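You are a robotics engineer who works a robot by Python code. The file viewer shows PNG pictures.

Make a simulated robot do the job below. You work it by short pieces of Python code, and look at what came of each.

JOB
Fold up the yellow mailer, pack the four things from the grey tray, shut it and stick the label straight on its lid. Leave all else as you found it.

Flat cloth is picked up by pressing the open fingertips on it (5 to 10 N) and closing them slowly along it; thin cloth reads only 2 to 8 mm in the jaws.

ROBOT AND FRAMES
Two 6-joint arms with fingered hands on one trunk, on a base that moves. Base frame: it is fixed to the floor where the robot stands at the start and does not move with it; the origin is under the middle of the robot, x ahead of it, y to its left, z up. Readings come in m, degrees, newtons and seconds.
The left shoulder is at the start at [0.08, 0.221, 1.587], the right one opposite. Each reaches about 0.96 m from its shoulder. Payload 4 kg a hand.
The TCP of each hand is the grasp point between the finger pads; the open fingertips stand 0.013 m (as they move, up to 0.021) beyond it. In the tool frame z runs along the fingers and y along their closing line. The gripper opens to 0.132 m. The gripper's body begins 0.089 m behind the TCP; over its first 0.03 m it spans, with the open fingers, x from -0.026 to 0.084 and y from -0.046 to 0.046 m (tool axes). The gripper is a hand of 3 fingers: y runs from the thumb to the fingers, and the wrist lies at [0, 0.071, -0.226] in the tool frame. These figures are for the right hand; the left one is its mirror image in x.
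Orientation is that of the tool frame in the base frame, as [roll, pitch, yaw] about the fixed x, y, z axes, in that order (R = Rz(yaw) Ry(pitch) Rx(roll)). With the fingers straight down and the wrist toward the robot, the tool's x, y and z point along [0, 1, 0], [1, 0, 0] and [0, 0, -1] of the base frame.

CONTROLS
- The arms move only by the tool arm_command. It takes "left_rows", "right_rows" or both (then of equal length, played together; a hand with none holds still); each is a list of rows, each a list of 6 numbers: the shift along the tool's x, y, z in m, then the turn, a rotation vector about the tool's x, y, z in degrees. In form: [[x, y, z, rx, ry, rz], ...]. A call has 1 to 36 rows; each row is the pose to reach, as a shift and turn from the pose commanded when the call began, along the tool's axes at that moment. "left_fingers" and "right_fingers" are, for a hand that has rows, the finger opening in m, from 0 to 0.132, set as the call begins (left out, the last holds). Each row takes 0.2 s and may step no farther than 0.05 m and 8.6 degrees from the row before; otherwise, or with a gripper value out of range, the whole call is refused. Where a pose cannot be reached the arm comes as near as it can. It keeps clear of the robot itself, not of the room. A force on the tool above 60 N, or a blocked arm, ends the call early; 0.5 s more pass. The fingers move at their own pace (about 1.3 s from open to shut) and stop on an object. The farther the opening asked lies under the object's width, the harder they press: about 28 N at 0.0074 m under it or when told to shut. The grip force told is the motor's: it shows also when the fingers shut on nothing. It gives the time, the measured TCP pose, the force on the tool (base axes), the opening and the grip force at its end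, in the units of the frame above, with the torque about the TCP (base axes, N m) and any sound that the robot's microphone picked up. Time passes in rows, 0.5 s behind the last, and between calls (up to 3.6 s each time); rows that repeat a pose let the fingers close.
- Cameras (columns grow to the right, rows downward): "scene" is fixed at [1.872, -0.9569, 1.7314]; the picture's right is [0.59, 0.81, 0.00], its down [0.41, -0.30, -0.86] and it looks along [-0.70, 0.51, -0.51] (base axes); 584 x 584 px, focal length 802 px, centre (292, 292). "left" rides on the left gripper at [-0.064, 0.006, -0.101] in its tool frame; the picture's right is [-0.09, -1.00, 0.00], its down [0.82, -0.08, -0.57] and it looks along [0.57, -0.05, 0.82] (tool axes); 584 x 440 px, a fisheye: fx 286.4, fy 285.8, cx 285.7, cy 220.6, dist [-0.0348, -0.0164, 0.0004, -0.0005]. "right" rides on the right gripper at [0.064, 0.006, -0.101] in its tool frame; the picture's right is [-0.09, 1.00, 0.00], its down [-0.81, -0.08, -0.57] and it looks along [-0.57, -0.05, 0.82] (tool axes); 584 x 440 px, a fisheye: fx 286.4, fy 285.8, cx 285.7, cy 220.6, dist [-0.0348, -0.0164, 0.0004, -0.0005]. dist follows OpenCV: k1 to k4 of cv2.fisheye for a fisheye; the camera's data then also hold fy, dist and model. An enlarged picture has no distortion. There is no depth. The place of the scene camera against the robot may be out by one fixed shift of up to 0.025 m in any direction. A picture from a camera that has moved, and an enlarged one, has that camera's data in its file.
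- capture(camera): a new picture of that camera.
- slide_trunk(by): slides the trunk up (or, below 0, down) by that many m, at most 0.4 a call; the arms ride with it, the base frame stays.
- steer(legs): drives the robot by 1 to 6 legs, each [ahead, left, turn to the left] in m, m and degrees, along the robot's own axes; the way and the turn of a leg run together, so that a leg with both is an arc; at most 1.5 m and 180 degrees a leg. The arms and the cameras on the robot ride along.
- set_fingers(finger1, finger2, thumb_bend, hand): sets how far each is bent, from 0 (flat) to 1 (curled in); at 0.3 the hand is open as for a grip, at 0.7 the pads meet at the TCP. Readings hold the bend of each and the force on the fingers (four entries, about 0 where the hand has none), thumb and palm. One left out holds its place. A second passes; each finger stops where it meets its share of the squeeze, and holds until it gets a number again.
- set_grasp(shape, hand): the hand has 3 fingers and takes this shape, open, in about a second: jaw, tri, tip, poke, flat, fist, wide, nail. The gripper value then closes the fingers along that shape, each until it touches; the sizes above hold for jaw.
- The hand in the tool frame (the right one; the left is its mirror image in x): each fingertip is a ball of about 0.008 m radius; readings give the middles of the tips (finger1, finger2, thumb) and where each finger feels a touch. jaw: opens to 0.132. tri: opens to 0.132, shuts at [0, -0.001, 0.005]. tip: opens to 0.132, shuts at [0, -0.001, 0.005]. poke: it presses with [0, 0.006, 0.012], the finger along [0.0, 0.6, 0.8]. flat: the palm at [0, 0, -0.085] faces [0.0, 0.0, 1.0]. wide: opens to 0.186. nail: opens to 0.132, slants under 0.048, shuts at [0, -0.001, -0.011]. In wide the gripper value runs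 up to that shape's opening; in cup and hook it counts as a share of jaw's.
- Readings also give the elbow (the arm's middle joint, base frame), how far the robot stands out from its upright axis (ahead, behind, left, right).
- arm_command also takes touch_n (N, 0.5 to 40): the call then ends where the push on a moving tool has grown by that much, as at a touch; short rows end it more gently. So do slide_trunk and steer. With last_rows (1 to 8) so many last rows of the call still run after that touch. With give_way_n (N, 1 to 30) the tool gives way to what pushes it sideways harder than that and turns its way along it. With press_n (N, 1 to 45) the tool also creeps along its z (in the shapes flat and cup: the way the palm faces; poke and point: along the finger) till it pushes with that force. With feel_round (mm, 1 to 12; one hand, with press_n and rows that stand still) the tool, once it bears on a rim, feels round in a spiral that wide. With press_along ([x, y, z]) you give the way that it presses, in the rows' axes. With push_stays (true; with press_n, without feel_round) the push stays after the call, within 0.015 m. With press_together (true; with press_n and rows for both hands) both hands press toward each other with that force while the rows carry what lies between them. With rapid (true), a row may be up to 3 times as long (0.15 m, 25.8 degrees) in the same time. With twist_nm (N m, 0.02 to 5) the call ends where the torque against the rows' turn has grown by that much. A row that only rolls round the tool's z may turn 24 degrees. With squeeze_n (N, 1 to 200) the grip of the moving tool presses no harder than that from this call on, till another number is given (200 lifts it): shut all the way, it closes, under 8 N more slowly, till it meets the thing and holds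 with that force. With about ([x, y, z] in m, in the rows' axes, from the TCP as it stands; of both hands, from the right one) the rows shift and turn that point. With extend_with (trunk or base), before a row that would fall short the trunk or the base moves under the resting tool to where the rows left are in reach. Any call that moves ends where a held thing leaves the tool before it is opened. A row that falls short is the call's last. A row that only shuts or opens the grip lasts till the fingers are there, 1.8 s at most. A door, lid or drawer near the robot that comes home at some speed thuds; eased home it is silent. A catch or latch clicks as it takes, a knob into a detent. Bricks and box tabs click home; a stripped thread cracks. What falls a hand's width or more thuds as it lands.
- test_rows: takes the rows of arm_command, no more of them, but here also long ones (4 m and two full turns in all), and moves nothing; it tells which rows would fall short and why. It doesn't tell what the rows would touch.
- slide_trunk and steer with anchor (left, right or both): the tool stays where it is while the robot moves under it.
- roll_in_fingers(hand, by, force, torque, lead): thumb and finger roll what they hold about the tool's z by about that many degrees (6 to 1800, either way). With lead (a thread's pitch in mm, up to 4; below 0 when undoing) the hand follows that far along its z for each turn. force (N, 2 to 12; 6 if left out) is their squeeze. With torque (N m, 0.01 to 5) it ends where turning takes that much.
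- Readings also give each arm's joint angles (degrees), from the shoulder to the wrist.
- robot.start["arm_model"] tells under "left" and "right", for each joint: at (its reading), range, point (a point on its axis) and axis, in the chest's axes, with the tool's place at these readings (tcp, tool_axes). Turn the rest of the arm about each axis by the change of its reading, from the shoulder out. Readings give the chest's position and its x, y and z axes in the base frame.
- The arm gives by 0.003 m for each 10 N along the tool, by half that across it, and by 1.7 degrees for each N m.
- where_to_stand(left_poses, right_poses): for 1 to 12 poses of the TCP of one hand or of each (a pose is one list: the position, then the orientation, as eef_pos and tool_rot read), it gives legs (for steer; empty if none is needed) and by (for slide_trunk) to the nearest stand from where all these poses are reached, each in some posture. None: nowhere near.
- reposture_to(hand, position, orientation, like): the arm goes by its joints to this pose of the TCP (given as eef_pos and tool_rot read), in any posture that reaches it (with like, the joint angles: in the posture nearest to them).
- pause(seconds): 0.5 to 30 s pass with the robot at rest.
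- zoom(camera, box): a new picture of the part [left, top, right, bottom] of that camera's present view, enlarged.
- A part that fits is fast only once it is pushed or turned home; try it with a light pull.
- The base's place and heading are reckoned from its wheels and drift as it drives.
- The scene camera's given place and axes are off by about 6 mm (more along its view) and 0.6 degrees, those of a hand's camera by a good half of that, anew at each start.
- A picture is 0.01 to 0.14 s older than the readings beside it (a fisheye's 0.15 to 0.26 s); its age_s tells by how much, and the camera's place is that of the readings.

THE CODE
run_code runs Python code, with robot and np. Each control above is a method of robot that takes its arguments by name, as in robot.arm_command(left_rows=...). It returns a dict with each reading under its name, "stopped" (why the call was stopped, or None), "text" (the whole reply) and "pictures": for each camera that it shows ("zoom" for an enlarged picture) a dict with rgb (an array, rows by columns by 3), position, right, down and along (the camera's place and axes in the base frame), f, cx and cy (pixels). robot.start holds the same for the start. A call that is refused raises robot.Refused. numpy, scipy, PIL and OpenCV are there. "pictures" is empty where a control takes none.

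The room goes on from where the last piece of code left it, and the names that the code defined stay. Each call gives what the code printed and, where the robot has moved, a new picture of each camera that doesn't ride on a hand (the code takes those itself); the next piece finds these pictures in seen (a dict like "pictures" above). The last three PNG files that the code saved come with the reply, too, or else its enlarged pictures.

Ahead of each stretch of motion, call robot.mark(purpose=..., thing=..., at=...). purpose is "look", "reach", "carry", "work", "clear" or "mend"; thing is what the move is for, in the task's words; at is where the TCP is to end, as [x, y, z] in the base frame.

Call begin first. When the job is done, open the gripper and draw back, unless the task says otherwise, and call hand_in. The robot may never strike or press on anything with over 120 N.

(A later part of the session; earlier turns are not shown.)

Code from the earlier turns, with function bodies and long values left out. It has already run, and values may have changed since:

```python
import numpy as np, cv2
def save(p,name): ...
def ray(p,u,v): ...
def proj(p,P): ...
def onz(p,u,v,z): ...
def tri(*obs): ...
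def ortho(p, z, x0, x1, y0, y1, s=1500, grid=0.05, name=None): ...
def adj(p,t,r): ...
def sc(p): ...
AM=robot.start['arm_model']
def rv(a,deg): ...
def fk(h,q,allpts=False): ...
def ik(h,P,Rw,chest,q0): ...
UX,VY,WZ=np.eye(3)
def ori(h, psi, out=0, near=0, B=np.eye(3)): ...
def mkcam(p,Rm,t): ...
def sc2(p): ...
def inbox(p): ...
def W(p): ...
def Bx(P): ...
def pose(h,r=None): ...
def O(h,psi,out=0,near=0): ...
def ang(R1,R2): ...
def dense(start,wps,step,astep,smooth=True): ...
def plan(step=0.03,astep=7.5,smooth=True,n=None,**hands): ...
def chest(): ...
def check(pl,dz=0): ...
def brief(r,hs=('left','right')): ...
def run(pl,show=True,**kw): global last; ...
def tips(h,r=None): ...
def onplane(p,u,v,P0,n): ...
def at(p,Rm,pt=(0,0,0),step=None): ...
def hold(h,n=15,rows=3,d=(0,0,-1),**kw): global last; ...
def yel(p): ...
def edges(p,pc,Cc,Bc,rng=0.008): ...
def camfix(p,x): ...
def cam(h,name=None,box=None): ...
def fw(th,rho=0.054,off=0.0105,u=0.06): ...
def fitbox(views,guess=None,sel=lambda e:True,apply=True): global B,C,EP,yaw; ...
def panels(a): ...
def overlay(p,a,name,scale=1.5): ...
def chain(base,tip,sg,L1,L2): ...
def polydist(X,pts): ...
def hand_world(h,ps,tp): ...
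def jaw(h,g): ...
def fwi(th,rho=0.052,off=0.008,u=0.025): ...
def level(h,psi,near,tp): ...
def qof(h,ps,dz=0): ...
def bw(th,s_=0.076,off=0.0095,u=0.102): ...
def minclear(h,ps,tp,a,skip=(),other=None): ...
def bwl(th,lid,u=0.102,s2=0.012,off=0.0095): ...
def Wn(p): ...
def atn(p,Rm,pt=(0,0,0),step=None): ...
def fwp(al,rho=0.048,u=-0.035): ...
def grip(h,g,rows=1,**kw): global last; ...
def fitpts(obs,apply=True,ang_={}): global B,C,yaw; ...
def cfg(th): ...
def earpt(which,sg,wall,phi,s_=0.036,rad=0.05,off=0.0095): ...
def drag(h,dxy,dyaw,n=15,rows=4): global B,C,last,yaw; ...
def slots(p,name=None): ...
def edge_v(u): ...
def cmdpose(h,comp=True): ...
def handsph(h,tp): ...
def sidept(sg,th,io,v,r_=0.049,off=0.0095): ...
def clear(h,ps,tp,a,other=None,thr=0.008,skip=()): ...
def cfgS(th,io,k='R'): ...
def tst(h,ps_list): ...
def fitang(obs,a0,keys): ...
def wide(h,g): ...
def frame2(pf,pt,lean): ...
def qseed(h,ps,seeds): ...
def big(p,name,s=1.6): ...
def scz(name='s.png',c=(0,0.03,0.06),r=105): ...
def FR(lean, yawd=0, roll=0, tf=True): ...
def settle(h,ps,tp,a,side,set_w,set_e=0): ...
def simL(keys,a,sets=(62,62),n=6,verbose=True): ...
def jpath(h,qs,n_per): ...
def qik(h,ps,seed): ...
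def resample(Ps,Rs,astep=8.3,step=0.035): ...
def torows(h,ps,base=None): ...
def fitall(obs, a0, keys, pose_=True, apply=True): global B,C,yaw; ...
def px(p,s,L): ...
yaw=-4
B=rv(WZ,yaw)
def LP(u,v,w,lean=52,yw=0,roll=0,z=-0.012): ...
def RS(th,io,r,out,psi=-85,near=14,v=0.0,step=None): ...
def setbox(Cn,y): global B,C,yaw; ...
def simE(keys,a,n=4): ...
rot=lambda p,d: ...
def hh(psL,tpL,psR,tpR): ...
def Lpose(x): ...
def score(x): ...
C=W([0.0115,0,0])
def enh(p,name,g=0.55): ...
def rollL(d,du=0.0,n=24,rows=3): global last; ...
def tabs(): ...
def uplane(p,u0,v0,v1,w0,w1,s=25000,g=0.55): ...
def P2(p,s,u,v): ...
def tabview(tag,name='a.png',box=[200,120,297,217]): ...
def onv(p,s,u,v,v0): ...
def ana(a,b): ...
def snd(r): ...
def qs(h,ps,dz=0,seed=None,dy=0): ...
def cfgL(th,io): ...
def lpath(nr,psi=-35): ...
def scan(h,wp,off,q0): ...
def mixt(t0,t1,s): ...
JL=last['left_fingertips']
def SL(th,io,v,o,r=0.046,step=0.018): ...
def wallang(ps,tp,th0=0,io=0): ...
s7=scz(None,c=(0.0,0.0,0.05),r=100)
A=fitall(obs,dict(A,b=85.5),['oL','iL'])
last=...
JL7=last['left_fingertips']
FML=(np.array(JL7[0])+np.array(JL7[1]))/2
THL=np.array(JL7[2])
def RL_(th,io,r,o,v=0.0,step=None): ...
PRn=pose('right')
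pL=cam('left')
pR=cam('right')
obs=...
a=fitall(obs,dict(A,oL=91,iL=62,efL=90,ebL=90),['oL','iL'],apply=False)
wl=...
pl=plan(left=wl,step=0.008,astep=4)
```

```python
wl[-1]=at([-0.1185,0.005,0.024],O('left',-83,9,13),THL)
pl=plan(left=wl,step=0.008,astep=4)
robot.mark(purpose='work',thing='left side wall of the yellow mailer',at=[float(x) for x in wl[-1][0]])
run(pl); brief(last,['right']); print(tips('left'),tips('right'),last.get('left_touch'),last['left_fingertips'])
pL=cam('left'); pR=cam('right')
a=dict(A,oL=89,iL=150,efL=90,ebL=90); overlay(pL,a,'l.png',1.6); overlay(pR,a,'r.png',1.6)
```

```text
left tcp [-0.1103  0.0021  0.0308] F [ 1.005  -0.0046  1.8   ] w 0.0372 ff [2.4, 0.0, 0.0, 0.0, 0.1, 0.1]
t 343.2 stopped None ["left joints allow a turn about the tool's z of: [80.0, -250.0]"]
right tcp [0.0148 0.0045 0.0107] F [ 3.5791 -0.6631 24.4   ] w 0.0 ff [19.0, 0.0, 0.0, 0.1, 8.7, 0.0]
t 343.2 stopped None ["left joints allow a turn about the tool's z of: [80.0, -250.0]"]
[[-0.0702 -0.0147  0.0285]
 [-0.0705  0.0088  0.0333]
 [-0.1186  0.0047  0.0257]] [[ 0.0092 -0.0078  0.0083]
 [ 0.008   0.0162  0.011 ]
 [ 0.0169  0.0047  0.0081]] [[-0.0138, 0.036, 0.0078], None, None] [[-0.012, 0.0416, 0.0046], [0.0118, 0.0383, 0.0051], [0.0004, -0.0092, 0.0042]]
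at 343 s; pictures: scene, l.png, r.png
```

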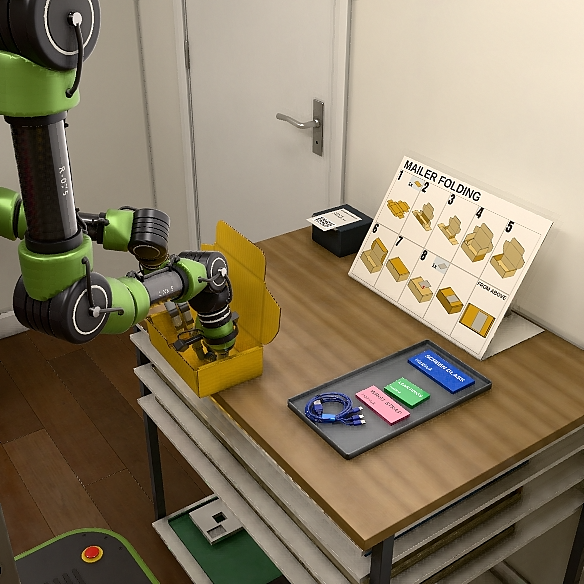

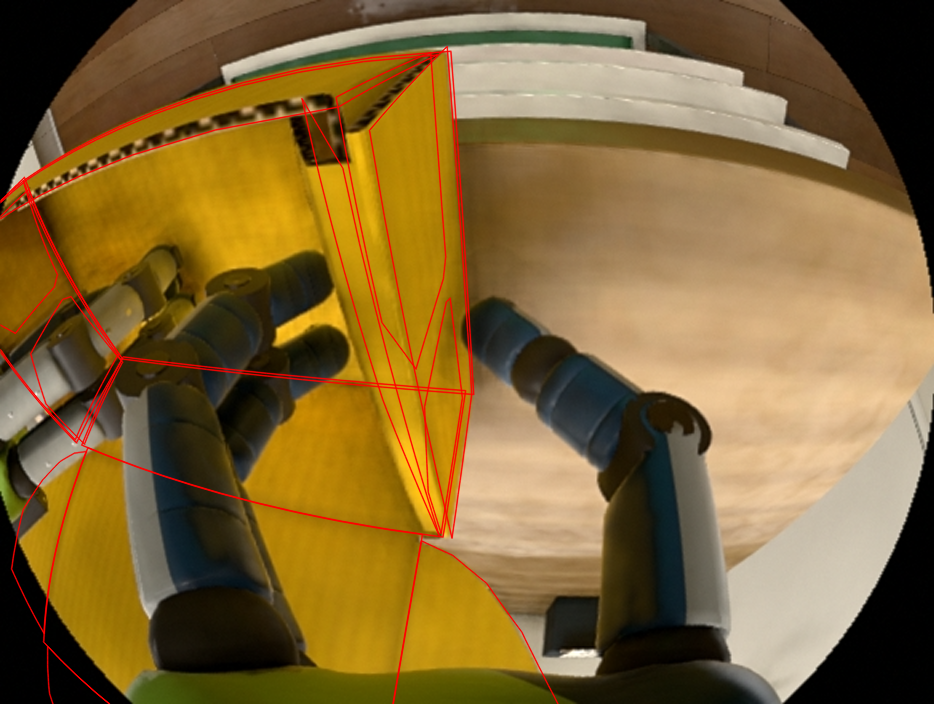

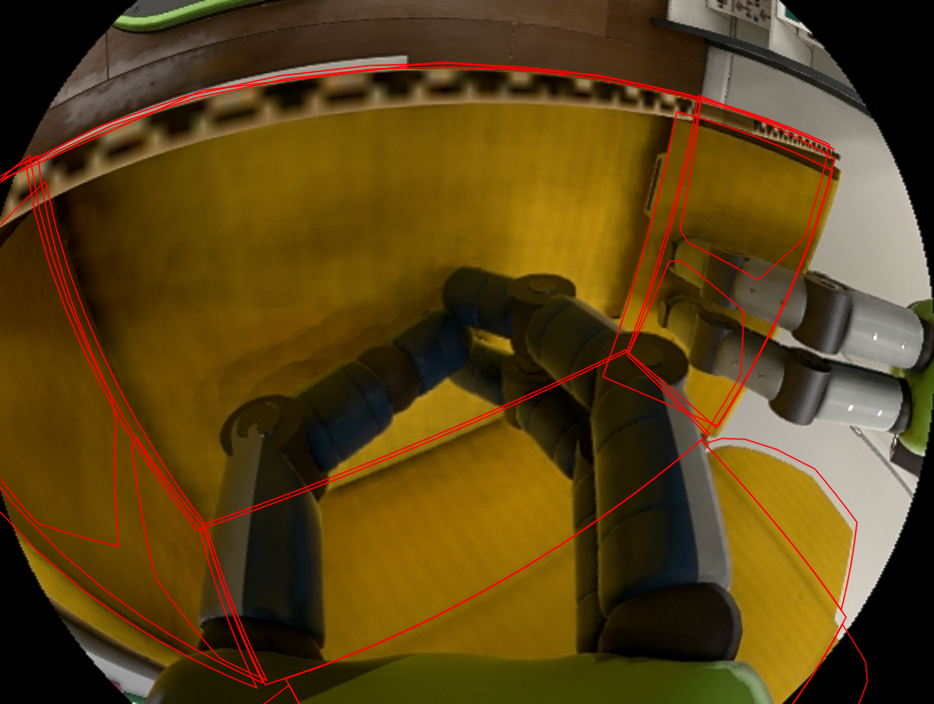

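```python
wl=[at([-0.1075,0.002,0.0215],O('left',-86,5,9))]
pl=plan(left=wl,n=5); pl['left']+= [pl['left'][-1]]*5; check(pl)
print(hh(wl[0][:2],jaw('left',0.008),pose('right'),last['right_fingertips']),np.round([Bx(wl[0][0]+wl[0][1]@t) for t in jaw('left',0.008)],4))
robot.mark(purpose='work',thing='left side wall of the yellow mailer',at=[float(x) for x in wl[-1][0]])
run(pl,left_fingers=0.0); brief(last,['right']); print(tips('left'),last.get('left_touch'),last['left_fingertips'],snd(last))
pL=cam('left'); pR=cam('right')
a=dict(A,oL=90,iL=180,efL=90,ebL=90); overlay(pL,a,'l.png',1.6); zr=cam('right',None,[385,55,485,215]); enh(zr,'r.png',0.6)
```

```text
left rows 10 err 0.0 min margin (26, array([-34.,  -5.,   0.,  84., -36., -89., -58.])) end [-34.  -5.   0.  84. -36. -89. -58.]
every row is in reach
left fingertips at the last pose, as now bent (base frame): [[0.686, -0.341, 0.819], [0.687, -0.318, 0.823], [0.638, -0.321, 0.818]]
(22, 'wrist', 'wrist') [[-0.096  -0.01    0.0155]
 [-0.0943  0.0136  0.0194]
 [-0.1201  0.0037  0.0166]]
left tcp [-0.1152  0.0036  0.0215] F [-15.9284   2.6995   7.6   ] w 0.0152 ff [4.8, 6.5, 0.1, 0.0, 27.6, 0.0]
t 345.4 stopped None ["left joints allow a turn about the tool's z of: [90.0, -240.0]"]
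right tcp [0.0136 0.0027 0.0101] F [ 4.518  -2.0803 24.4   ] w 0.0 ff [19.7, 0.0, 0.0, 0.1, 10.2, 0.0]
t 345.4 stopped None ["left joints allow a turn about the tool's z of: [90.0, -240.0]"]
[[-0.0931 -0.0093  0.0182]
 [-0.093   0.0141  0.022 ]
 [-0.1129  0.0039  0.0225]] [[-0.0119, 0.0168, 0.0025], [0.0115, 0.016, 0.0021], [0.0002, 0.007, 0.0009]] [[-0.0116, 0.0228, 0.003], [0.012, 0.0212, 0.0029], [0.0006, 0.0023, -0.0008]] []
at 345 s; pictures: scene, l.png, r.png
```

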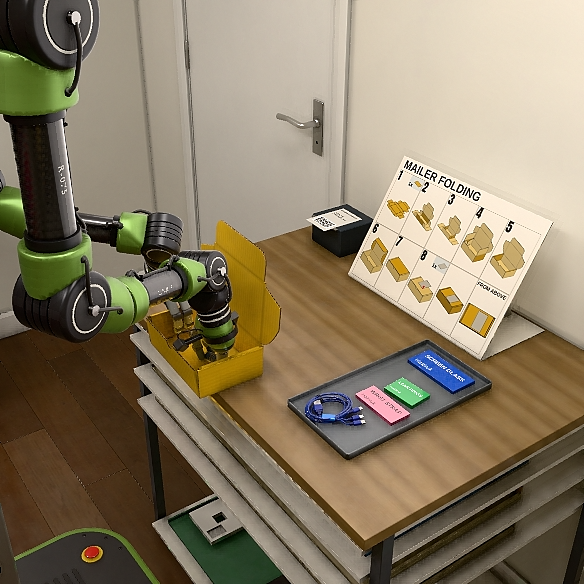

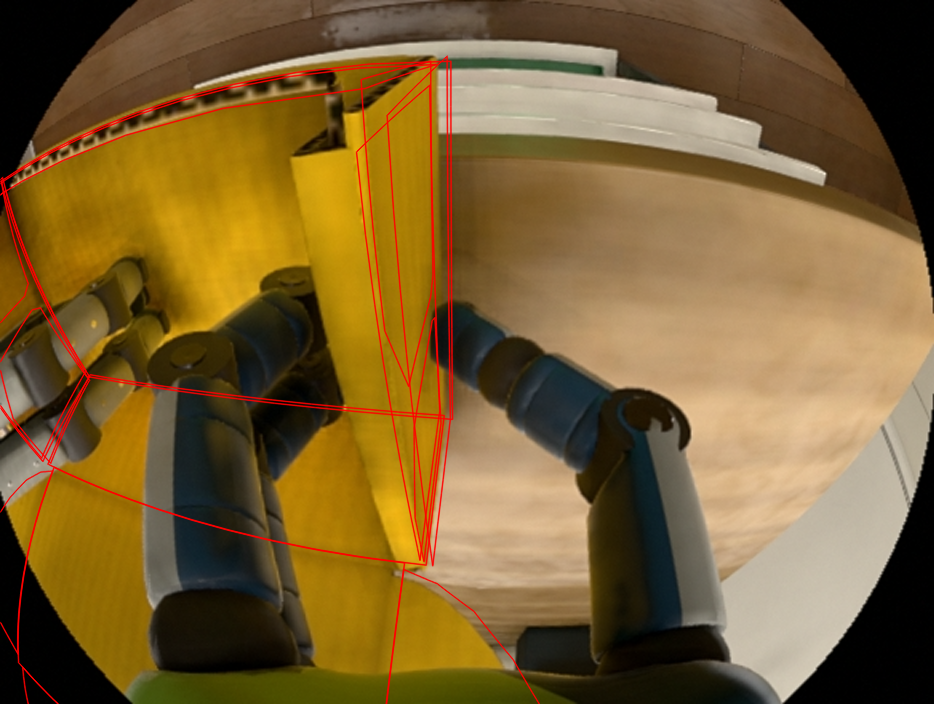

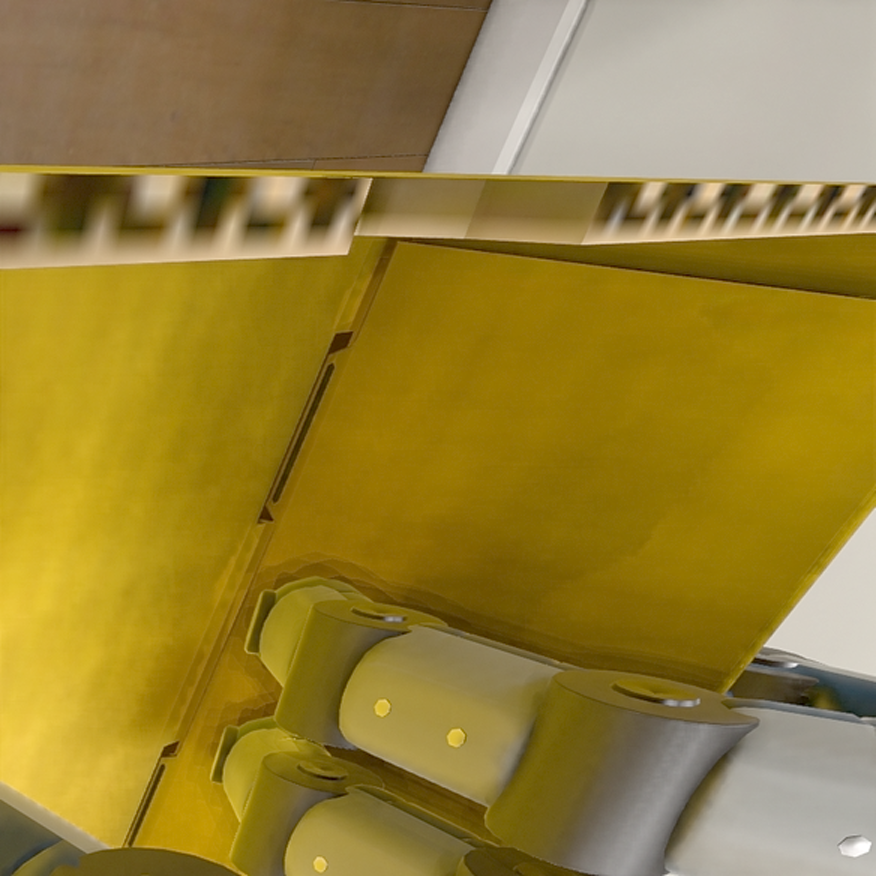

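```python
P0,R0=pose('left'); d=R0.T@(B@np.array([-1.,0,0]))
last=robot.arm_command(left_rows=[[float(x) for x in np.r_[d*s_,0,0,0]] for s_ in (0.005,0.010,0.012,0.012)]); brief(last); print(tips('left'),last['left_fingertips'],snd(last))
zr=cam('right',None,[385,55,485,215]); enh(zr,'r.png',0.6); pL=cam('left'); overlay(pL,a,'l.png',1.6)
```

```text
left tcp [-0.1201  0.0035  0.0211] F [3.7828 0.3609 4.5   ] w 0.0131 ff [10.8, 13.2, 0.0, 0.0, 20.3, 0.0]
right tcp [0.0141 0.0029 0.0099] F [ 1.337  -1.3793 25.3   ] w 0.0 ff [21.4, 0.1, 0.1, 0.0, 8.2, 0.0]
t 346.6 stopped None ["left joints allow a turn about the tool's z of: [90.0, -250.0]"]
[[-0.0941 -0.0099  0.0176]
 [-0.0939  0.0135  0.0214]
 [-0.1147  0.0034  0.0211]] [[-0.0118, 0.0267, 0.0037], [0.0118, 0.0251, 0.0037], [0.0003, 0.0054, 0.0004]] []
at 347 s; pictures: scene, r.png, l.png
```

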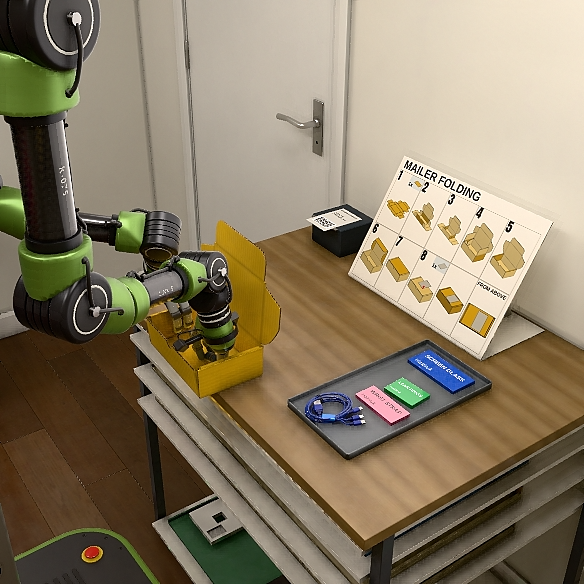

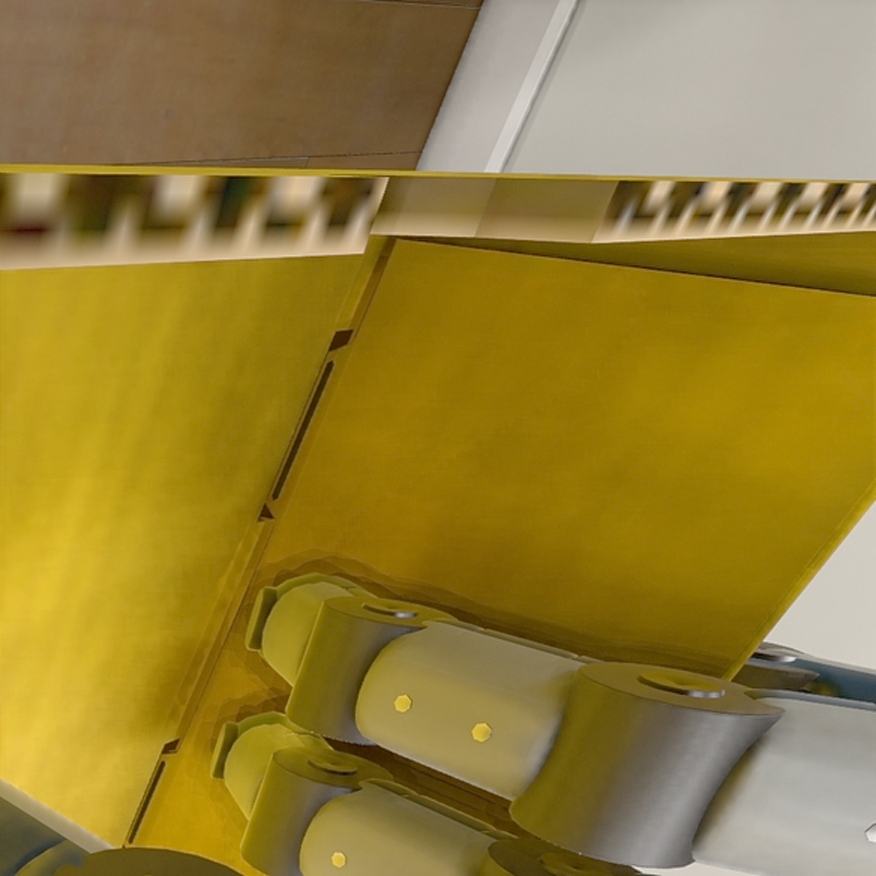

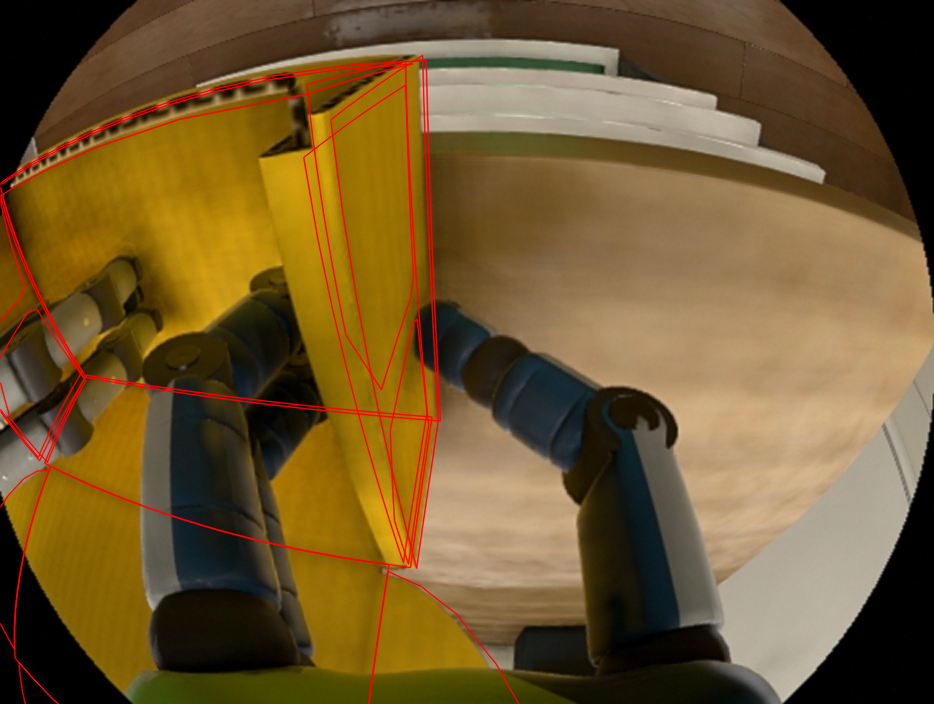

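```python
robot.mark(purpose='work',thing='tabs of the left side wall of the yellow mailer',at=[float(x) for x in pose('left')[0]-[0,0,0.004]])
hold('left',28,5); print(last['left_fingertips'],snd(last))
zr=cam('right',None,[385,55,485,215]); enh(zr,'r.png',0.6)
```

```text
left tcp [-0.1204  0.0038  0.0159] F [-3.4937 -0.2328 24.7   ] w 0.0148 ff [12.0, 13.6, 0.1, 0.1, 29.2, 0.1]
t 347.9 stopped None ["left joints allow a turn about the tool's z of: [90.0, -250.0]", 'heard: click, click']
[[-0.0936 -0.0094  0.0133]
 [-0.0941  0.0145  0.0165]
 [-0.1123  0.0035  0.018 ]]
[[-0.0116, 0.0275, 0.0031], [0.0125, 0.0252, 0.0037], [0.0006, 0.0083, -0.0013]] ['heard: click, click']
at 348 s; pictures: scene, r.png
```

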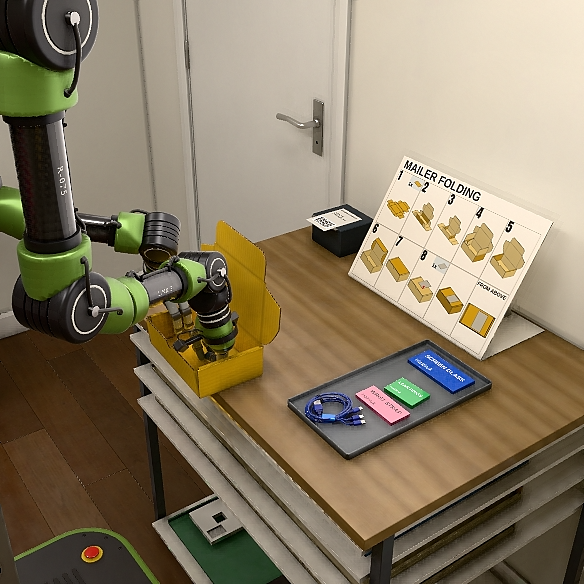

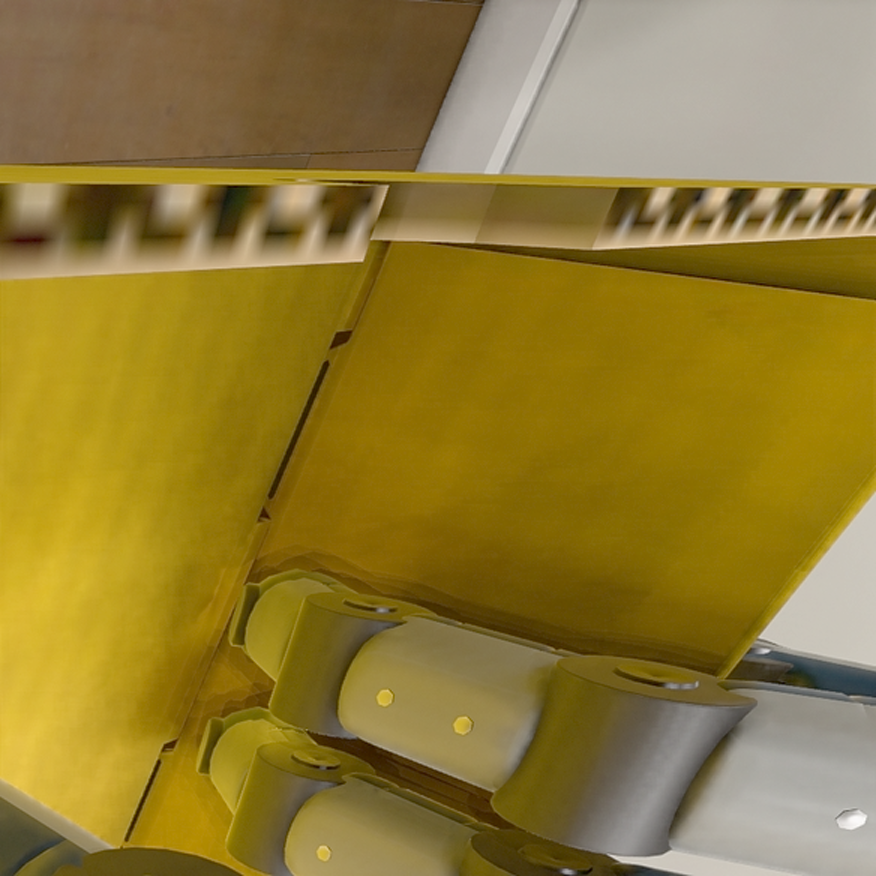

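```python
A=dict(A,oL=90,iL=180,efL=90,ebL=90,f=86,b=86,l=0)
def lidframe(g,b=86):
    Hh=np.array([0,0.0673+0.0632*np.cos(np.radians(b)),-0.001+0.0632*np.sin(np.radians(b))]); g=np.radians(g)
    return Hh,np.array([0,-np.sin(g),np.cos(g)]),np.array([0,-np.cos(g),-np.sin(g)])
def wingpose(h,g,al,lean,pitch=0,d=0.037,s=0.092,b=86):
    sg=1 if h=='right' else -1; Hh,a_,n_=lidframe(g,b); al=np.radians(al); U=np.array([sg,0,0.])
    e=np.cos(al)*U+np.sin(al)*n_; m=-np.sin(al)*U+np.cos(al)*n_   # m: inner normal of the wing
    p=Hh+0.098*U+d*e+s*a_
    up=np.cos(np.radians(pitch))*a_+np.sin(np.radians(pitch))*e
    z=-(np.cos(np.radians(lean))*up-np.sin(np.radians(lean))*m); y=m-z*(m@z); y/=np.linalg.norm(y)
    Rm=B@np.c_[np.cross(y,z),y,z]
    return at(p,Rm,[0,0,0.004])
def tuckpose(g,tau,tilt=15,x=0.036,u=0.076,b=86,sw=0,flip=1):
    Hh,a_,n_=lidframe(g,b); t=np.radians(tau); e=np.cos(t)*a_+np.sin(t)*n_; m=np.sin(t)*a_-np.cos(t)*n_  # m: outer normal
    p=Hh+0.131*a_+x*e+np.array([u,0,0]); U=np.array([1.,0,0])
    up=np.cos(np.radians(sw))*U+np.sin(np.radians(sw))*e
    z=-(np.cos(np.radians(tilt))*up+np.sin(np.radians(tilt))*m); y=flip*(m-z*(m@z)); y/=np.linalg.norm(y)
    return at(p,B@np.c_[np.cross(y,z),y,z],[0,0,0.004])
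cp,cR=chest(); Cs,ys=C.copy(),yaw
for (x,y,dz) in [(0.75,-0.28,0),(0.75,-0.24,0),(0.75,-0.20,0),(0.75,-0.24,-0.08),(0.75,-0.20,-0.08),(0.72,-0.22,0.05)]:
    setbox(np.array([x,y,Cs[2]]),-2.5); print((x,y,dz))
    for h,q0 in (('right',[-20,-10,0,100,0,-80,-140]),('left',[-20,-10,0,100,0,-80,-140])):
        wp=[wingpose(h,-4,0,-8),wingpose(h,-4,45,3),wingpose(h,0,92,15),wingpose(h,25,92,15),wingpose(h,46,92,15)]
        print('  ',h,scan(h,wp,np.array([0,0,dz]),q0))
    wp=[tuckpose(42,t) for t in (0,30,60,85)]
    print('   tuck',scan('right',wp,np.array([0,0,dz]),[0,-10,0,100,60,-60,-150]))
setbox(Cs,ys); print(np.round(AM['right']['range']))
```

```text
(0.75, -0.28, 0)
   right q2min -24 q6max -57 q5 -51..-9 q7 -166..-25 mg 5
   left q2min -20 q6max -58 q5 -50..-12 q7 -162..-24 mg 5
   tuck q2min -16 q6max -62 q5 32..50 q7 -137..-74 mg -11
(0.75, -0.24, 0)
   right q2min -19 q6max -56 q5 -49..-8 q7 -167..-30 mg 4
   left q2min -16 q6max -56 q5 -50..-11 q7 -164..-29 mg 7
   tuck q2min -10 q6max -61 q5 32..50 q7 -134..-74 mg -9
(0.75, -0.2, 0)
   right q2min -13 q6max -55 q5 -48..-8 q7 -167..-34 mg 4
   left q2min -11 q6max -55 q5 -49..-10 q7 -165..-32 mg 6
   tuck q2min -5 q6max -60 q5 33..49 q7 -133..-76 mg -5
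(0.75, -0.24, -0.08)
   right q2min -21 q6max -69 q5 -45..-7 q7 -169..-41 mg -3
   left q2min -18 q6max -69 q5 -46..-9 q7 -166..-39 mg -3
   tuck q2min -13 q6max -70 q5 35..45 q7 -123..-62 mg -20
(0.75, -0.2, -0.08)
   right q2min -15 q6max -68 q5 -44..-7 q7 -169..-44 mg 0
   left q2min -13 q6max -67 q5 -45..-8 q7 -167..-43 mg 0
   tuck q2min -7 q6max -69 q5 35..45 q7 -122..-64 mg -18
(0.72, -0.22, 0.05)
   right q2min -11 q6max -48 q5 -53..-13 q7 -160..-21 mg 11
   left q2min -13 q6max -47 q5 -52..-8 q7 -168..-27 mg 3
   tuck q2min -5 q6max -51 q5 33..54 q7 -138..-79 mg 3
[[-107.  107.]
 [ -66.  124.]
 [   0.    0.]
 [   2.  147.]
 [-164.  164.]
 [-115.  115.]
 [-172.  172.]]
at 348 s; pictures: none, as the robot has not moved
```

```python
sT=cam('scene',None,[280,325,500,545-60]); big(sT,'s.png',1.6)
s_a=cam('scene',None,[295,375,395,445]); big(s_a,'a.png',1.6)
s_b=cam('scene',None,[375,335,485,425]); big(s_b,'b.png',1.6)
for dz in (0,-0.05,-0.08,-0.11):
    ps=(np.array([1.08,-0.01,0.816]),rv(WZ,-3)@ori('right',0)); print(dz,qs('right',ps,dz,[-10,40,0,30,0,-70,-150]))
```

```text
0 (array([  12.,   43.,    0.,   12.,   30.,  -12., -217.]), np.float64(0.0348), -45)
-0.05 (array([  12.,   47.,    0.,   12.,   20.,  -19., -207.]), np.float64(0.0102), -35)
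-0.08 (array([  12.,   44.,    0.,   22.,   14.,  -28., -200.]), np.float64(0.0), -28)
-0.11 (array([  12.,   38.,    0.,   39.,   10.,  -38., -196.]), np.float64(0.0), -24)
at 348 s; pictures: s.png, a.png, b.png
```

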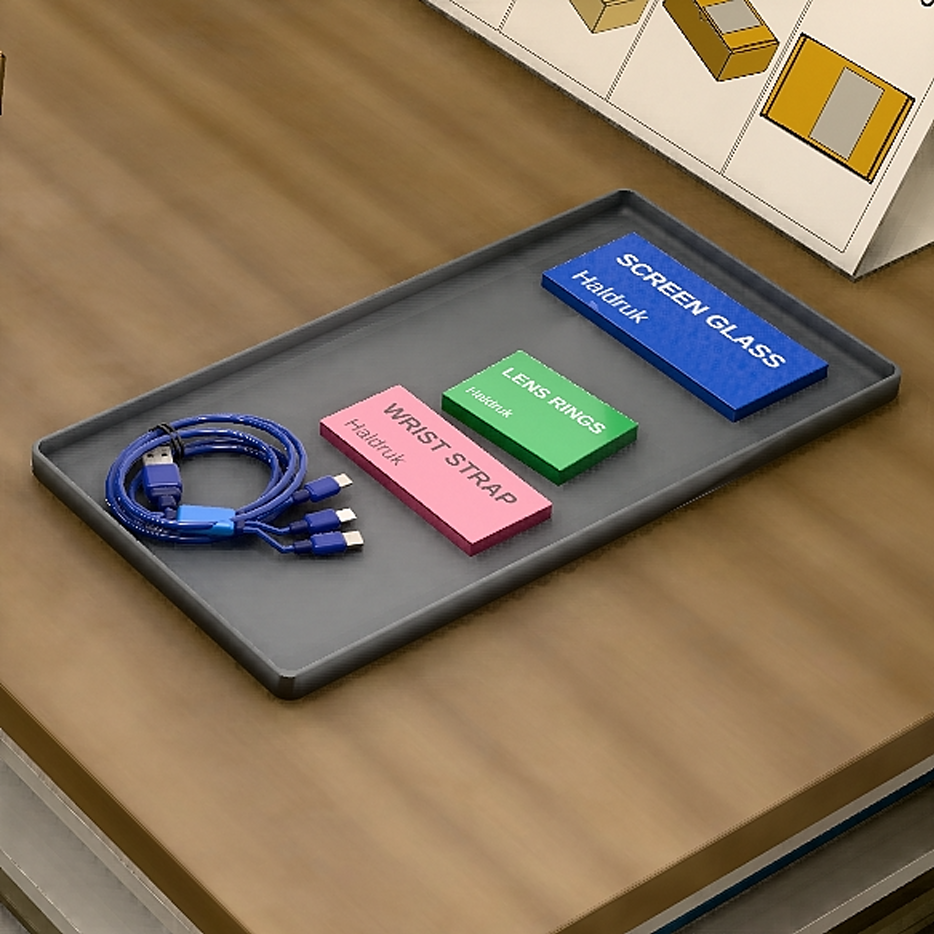

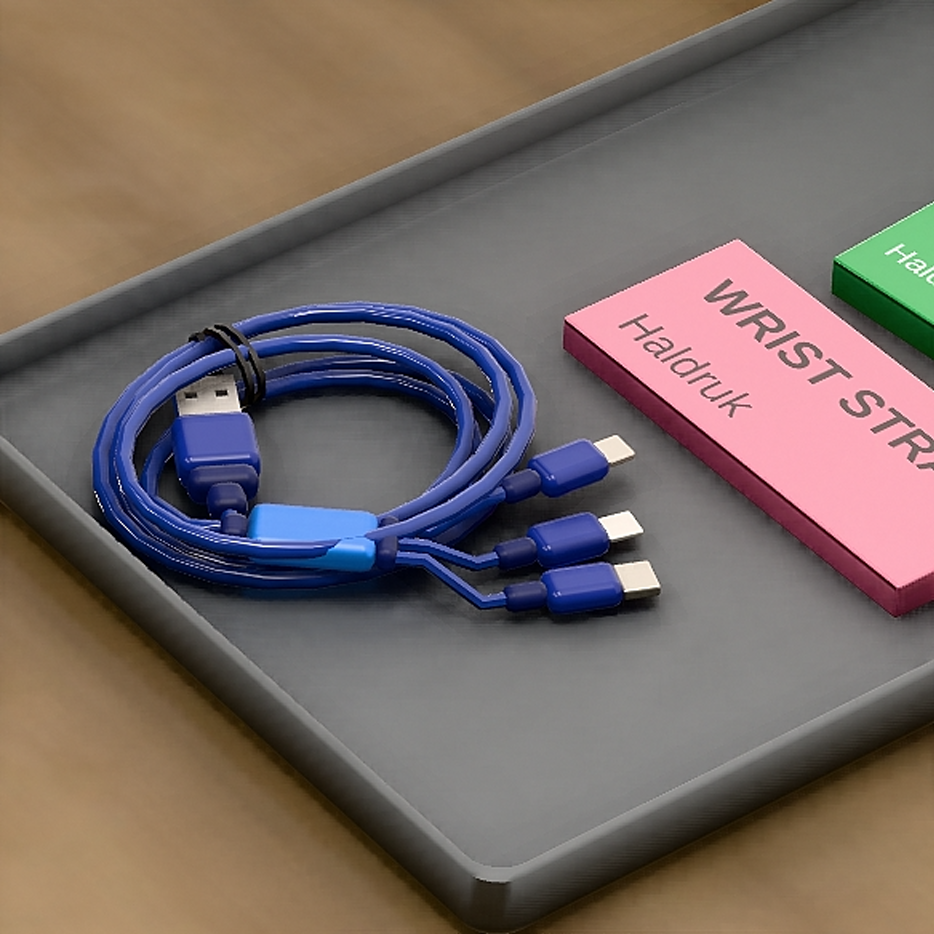

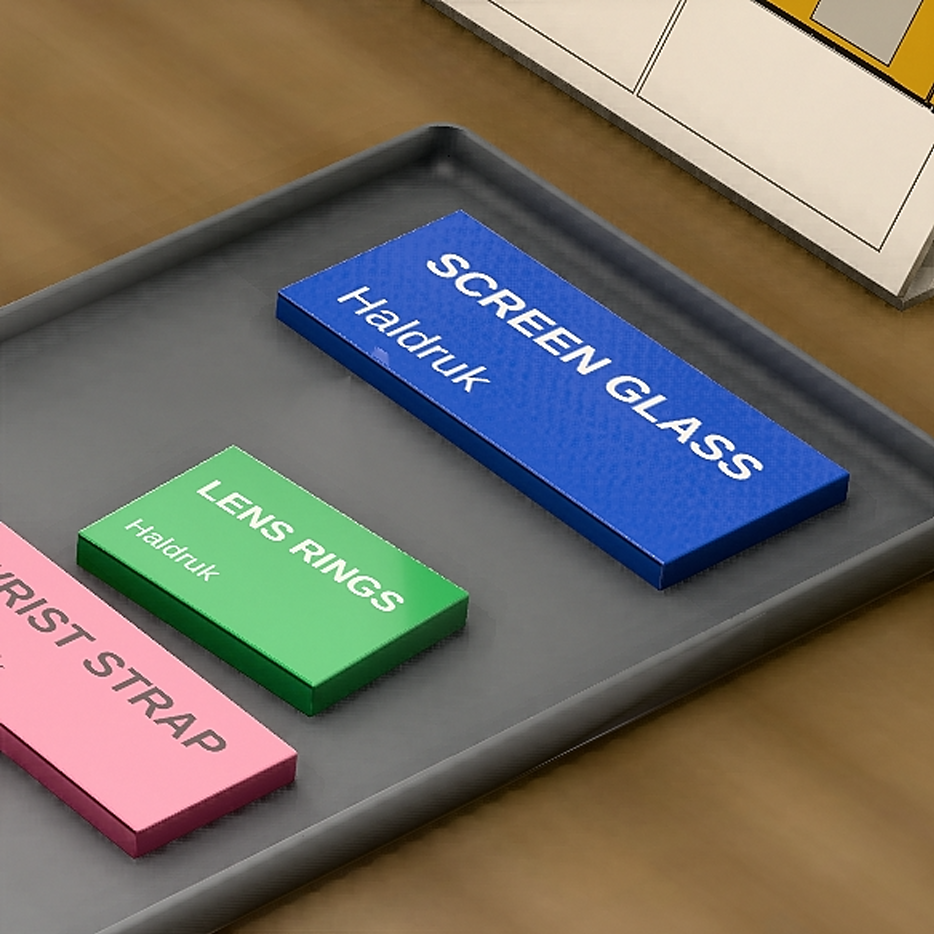

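```python
def quad(p,s,pts,z): return np.array([onz(p,(u+0.5)/s-0.5,(v+0.5)/s-0.5,z) for u,v in pts])
zt=0.8017+0.003
def thick(p,s,top,bot):
    b=quad(p,s,[bot],zt)[0]; o,d=ray(p,(top[0]+0.5)/s-0.5,(top[1]+0.5)/s-0.5); t=(d[:2]@(b[:2]-o[:2]))/(d[:2]@d[:2]); return (o+d*t)[2]-zt
hg=thick(s_b,1.6,(662,563),(662,589)); hl=thick(s_b,1.6,(312,688),(311,716)); hs=thick(s_b,1.6,(135,831),(135,858)); print(hg,hl,hs)
G=quad(s_b,1.6,[(277,293),(662,563),(849,472),(462,210)],zt+hg); Ln=quad(s_b,1.6,[(78,532),(312,688),(468,595),(233,446)],zt+hl); St=quad(sT,1.6,[(320,421),(471,544),(552,504),(398,385)],zt+hs)
def desc(Q): 
    e=(Q[1]-Q[0]+Q[2]-Q[3])/2; f=(Q[3]-Q[0]+Q[2]-Q[1])/2; return np.round(Q.mean(0),4),round(np.linalg.norm(e),4),round(np.linalg.norm(f),4),round(np.degrees(np.arctan2(e[1],e[0])),1)
for Q in (G,Ln,St): print(desc(Q),np.round(Q[:,:2],3).tolist())
Tr=quad(sT,1.6,[(30,447),(288,682),(903,370),(622,187)],0.8017+0.016); print(np.round(Tr,3))
print('cable',np.round(quad(s_a,1.6,[(95,485),(537,410),(365,303),(265,565),(660,580),(635,447),(225,335),(312,525)],zt+0.011),3))
for bx,cx in ((0.91,0.815),(0.93,0.82)):
  off=np.array([bx-0.72,-0.008,0]); print('base',bx)
  setbox(np.array([cx,-0.25,Cs[2]]),-2.5)
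  for dz in (-0.08,-0.11):
    o_=off+[0,0,dz]; f=lambda ps,q0:np.round(ik('right',ps[0],ps[1],(cp+o_,cR),q0)[0])
    print(dz,'glass',f((G.mean(0),rv(WZ,-3)@ori('right',0)),[0,30,0,50,0,-50,-170]),'lens',f((Ln.mean(0),rv(WZ,-3)@ori('right',-90)),[0,30,0,50,0,-50,-90]),'cable',f((np.array([1.04,-0.25,0.815]),ori('right',-90)),[0,0,0,90,0,-90,-90]))
    print('   place',f(at([0,0,0.012],O('right',-90)),[-40,10,0,80,0,-90,-40]),f(at([0,0,0.04],O('right',0,0,8)),[-40,10,0,80,0,-90,-140]))
  for h in ('right','left'):
    wp=[wingpose(h,-4,10,-5),wingpose(h,-4,45,3),wingpose(h,0,92,15),wingpose(h,25,92,15),wingpose(h,46,92,15)]
    print('  ',h,scan(h,wp,off,[-20,-10,0,100,0,-80,-140]))
setbox(Cs,ys)
```

```text
0.007039593387735854 0.0075667216044768 0.007182541166753431
(array([ 1.0817, -0.0036,  0.8117]), np.float64(0.1248), np.float64(0.0588), np.float64(-3.3)) [[1.018, -0.03], [1.142, -0.036], [1.146, 0.022], [1.021, 0.029]]
(array([ 1.0899, -0.1048,  0.8123]), np.float64(0.0703), np.float64(0.05), np.float64(1.2)) [[1.055, -0.13], [1.126, -0.129], [1.124, -0.079], [1.054, -0.081]]
(array([ 1.0875, -0.1669,  0.8119]), np.float64(0.1005), np.float64(0.0452), np.float64(-3.5)) [[1.036, -0.186], [1.136, -0.193], [1.139, -0.147], [1.038, -0.141]]
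[[ 0.978 -0.302  0.818]
 [ 1.157 -0.313  0.818]
 [ 1.174  0.038  0.818]
 [ 0.996  0.046  0.818]]
cable [[ 1.023 -0.296  0.816]
 [ 1.058 -0.213  0.816]
 [ 1.012 -0.217  0.816]
 [ 1.061 -0.285  0.816]
 [ 1.11  -0.229  0.816]
 [ 1.078 -0.206  0.816]
 [ 1.003 -0.246  0.816]
 [ 1.057 -0.271  0.816]]
base 0.91
-0.08 glass [  -7.   49.    0.   12.  -14.  -22. -160.] lens [-13.  37.   0.  35. -39. -86. -68.] cable [ -23.   10.    0.   78.  -38. -102.  -72.]
   place [ -45.   35.    0.   39.  -27. -104.  -44.] [ -47.   10.    0.   81.  -39.  -61. -121.]
-0.11 glass [  -7.   39.    0.   36.   -9.  -37. -166.] lens [-13.  34.   0.  46. -38. -92. -73.] cable [ -23.    9.    0.   84.  -38. -106.  -75.]
   place [ -45.   33.    0.   49.  -28. -110.  -48.] [ -47.   10.    0.   86.  -38.  -65. -125.]
   right q2min -7 q6max -67 q5 -50..-22 q7 -138..-18 mg 5
   left q2min -23 q6max -44 q5 -42..-6 q7 -170..-50 mg 1
base 0.93
-0.08 glass [  -9.   49.    0.   12.  -17.  -22. -156.] lens [-15.  39.   0.  32. -38. -86. -66.] cable [ -25.   11.    0.   77.  -37. -103.  -70.]
   place [ -46.   39.    0.   33.  -27. -102.  -42.] [ -49.   12.    0.   78.  -40.  -62. -120.]
-0.11 glass [  -9.   40.    0.   35.  -11.  -36. -163.] lens [-15.  35.   0.  44. -38. -92. -71.] cable [ -25.   11.    0.   82.  -38. -108.  -73.]
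   place [ -46.   35.    0.   44.  -28. -109.  -46.] [ -49.   12.    0.   84.  -38.  -66. -123.]
   right q2min -6 q6max -67 q5 -50..-22 q7 -136..-17 mg 5
   left q2min -23 q6max -41 q5 -40..-5 q7 -173..-54 mg -1
at 348 s; pictures: none, as the robot has not moved
```

```python
obs=px(zr,1.5,[(333,333,None,(-0.1005,-0.0495,0)),(257,522,None,(-0.1005,-0.0215,0)),(163,746,None,(-0.1005,0.0215,0))])
s7=scz(None,c=(0.0,0.0,0.05),r=100)
Cn=np.array([0.82,-0.25,C[2]]); yn=-2.5
PL,RL=pose('left'); PR,RR=pose('right')
Q=rv(WZ,yn-yaw); PLn=Cn+Q@(PL-C)+[0,0,0.0005]
wr=[(PR+B@np.array([-0.004,0,0.03]),RR,0.018),at([0.012,-0.002,0.10],O('right',-86,22,6))]
pl=plan(right=wr,left=[(PL+[0,0,0.0005],RL)]); check(pl)
print([hh((PL,RL),last['left_fingertips'],ps,last['right_fingertips'])[0] for ps in pl['right']],[clear('right',ps,last['right_fingertips'],A,thr=0.006) for ps in pl['right']])
robot.mark(purpose='clear',thing='yellow mailer',at=[float(x) for x in wr[-1][0]])
run(pl)
wr=[(np.array([0.85,-0.315,0.975]),rv(WZ,-2)@ori('right',-88,20,6)),(np.array([0.90,-0.30,1.02]),rv(WZ,-2)@ori('right',-88,16,6))]
pl=plan(left=[(PL+(PLn-PL)*0.06+[0,0,0.0005],RL,0.007),(PL+(PLn-PL)*0.9,Q@RL,0.02),(PLn,Q@RL,0.008)],right=wr); check(pl)
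print([hh(a_,last['left_fingertips'],b_,last['right_fingertips']) for a_,b_ in zip(pl['left'],pl['right'])])
```

```text
right rows 5 err 0.0 min margin (18, array([-31.,  -8.,   0., 102., -19., -97., -59.])) end [-31.  -8.   0. 102. -19. -97. -59.]
left rows 5 err 0.0 min margin (29, array([-31.,  -6.,   0.,  84., -35., -86., -59.])) end [-31.  -6.   0.  84. -35. -86. -59.]
every row is in reach
left fingertips at the last pose, as now bent (base frame): [[0.658, -0.338, 0.819], [0.66, -0.315, 0.823], [0.64, -0.324, 0.825]]
right fingertips at the last pose, as now bent (base frame): [[0.758, -0.35, 0.903], [0.76, -0.326, 0.905], [0.767, -0.338, 0.905]]
[33, 33, 30, 24, 28] ['thT/base:0 f1T/base:0 thd/base:1 thT/table:2 f1T/table:2 f2T/base:3 thd/table:3', '', '', '', '']
right tcp [ 0.012  -0.0047  0.1021] F [-0.8674 -0.3841  1.    ] w 0.0 ff [0.0, 0.0, 0.1, 0.0, 0.0, 0.0]
left tcp [-0.1219  0.0025  0.0185] F [ 1.4556 -1.5689  2.5   ] w 0.0139 ff [9.8, 11.8, 0.0, 0.0, 20.9, 0.1]
t 350.3 stopped None ["left joints allow a turn about the tool's z of: [90.0, -250.0]", "right joints allow a turn about the tool's z of: [40.0, -100.0]"]
left rows 7 err 0.0 min margin (28, array([-33.,   7.,   0.,  69., -35., -87., -55.])) end [-33.  11.   0.  65. -35. -87. -54.]
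right rows 7 err 0.0 min margin (6, array([ -10.,   -6.,    0.,  119.,  -26., -109.,  -89.])) end [ -10.   -6.    0.  119.  -26. -109.  -89.]
every row is in reach
left fingertips at the last pose, as now bent (base frame): [[0.728, -0.257, 0.818], [0.728, -0.233, 0.822], [0.708, -0.244, 0.823]]
right fingertips at the last pose, as now bent (base frame): [[0.897, -0.308, 1.016], [0.897, -0.284, 1.019], [0.902, -0.296, 1.019]]
[(45, 'wrist', 'palm'), (53, 'wrist', 'f1p'), (52, 'wrist', 'f1p'), (48, 'wrist', 'f2p'), (48, 'wrist', 'f2p'), (56, 'wrist', 'f2p'), (70, 'wrist', 'f2p')]
at 350 s; pictures: scene, 688_zoom.png
```

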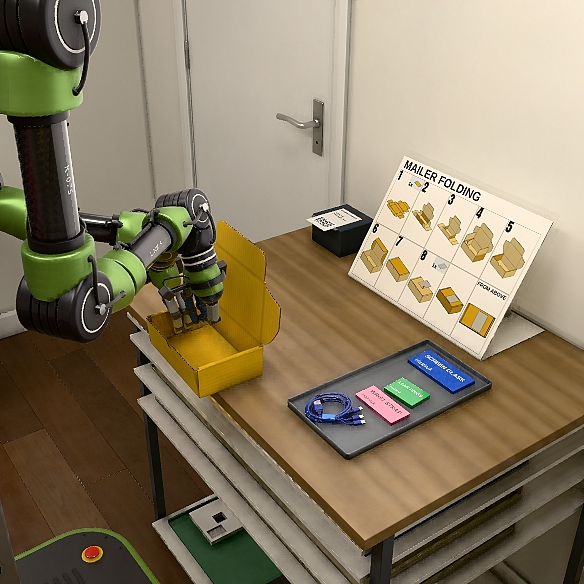

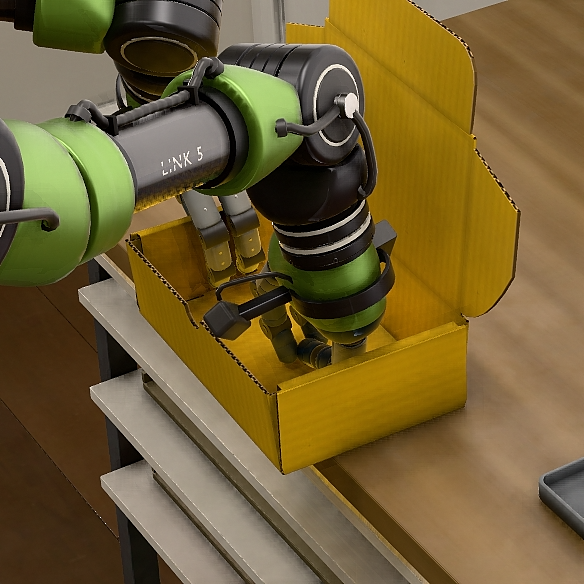

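```python
robot.mark(purpose='carry',thing='yellow mailer',at=[float(x) for x in PLn])
run(pl)
if not last['stopped']:
    setbox(Cn,yn); print(tips('left'))
    robot.mark(purpose='clear',thing='yellow mailer',at=[0.44,-0.33,1.09])
    P0,R0=pose('left')
    last=robot.arm_command(left_rows=[[0,0,0,0,0,0],[0,0.003,0,0,0,0]],left_fingers=0.045); brief(last,['left']); print(tips('left'))
s7=scz(None,c=(0.0,0.0,0.05),r=100); overlay(s7,A,'s.png',1.6)
pR=cam('right'); overlay(pR,A,'r.png',1.6)
```

```text
left tcp [-0.0616  0.0896  0.0186] F [-0.2747 -1.3321  3.7   ] w 0.0139 ff [10.3, 12.0, 0.0, 0.0, 22.9, 0.1]
right tcp [0.1403 0.053  0.2155] F [-0.4172  0.1611 -0.5   ] w 0.0 ff [0.0, 0.0, 0.0, 0.0, 0.0, 0.0]
t 353.1 stopped None ["left joints allow a turn about the tool's z of: [100.0, -240.0]", "right joints allow a turn about the tool's z of: [10.0, -80.0]"]
[[-0.0914 -0.009   0.0153]
 [-0.0913  0.0142  0.0189]
 [-0.1113  0.0038  0.0197]]
left tcp [-0.1163  0.001   0.0176] F [-0.3909 -0.2173  0.9   ] w 0.045 ff [0.0, 0.0, 0.0, 0.0, 0.0, 0.1]
t 356.0 stopped None ["left joints allow a turn about the tool's z of: [100.0, -240.0]"]
[[-0.0852 -0.0124  0.0117]
 [-0.0838  0.0105  0.0176]
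 [-0.146   0.004   0.011 ]]
at 356 s; pictures: scene, s.png, r.png
```

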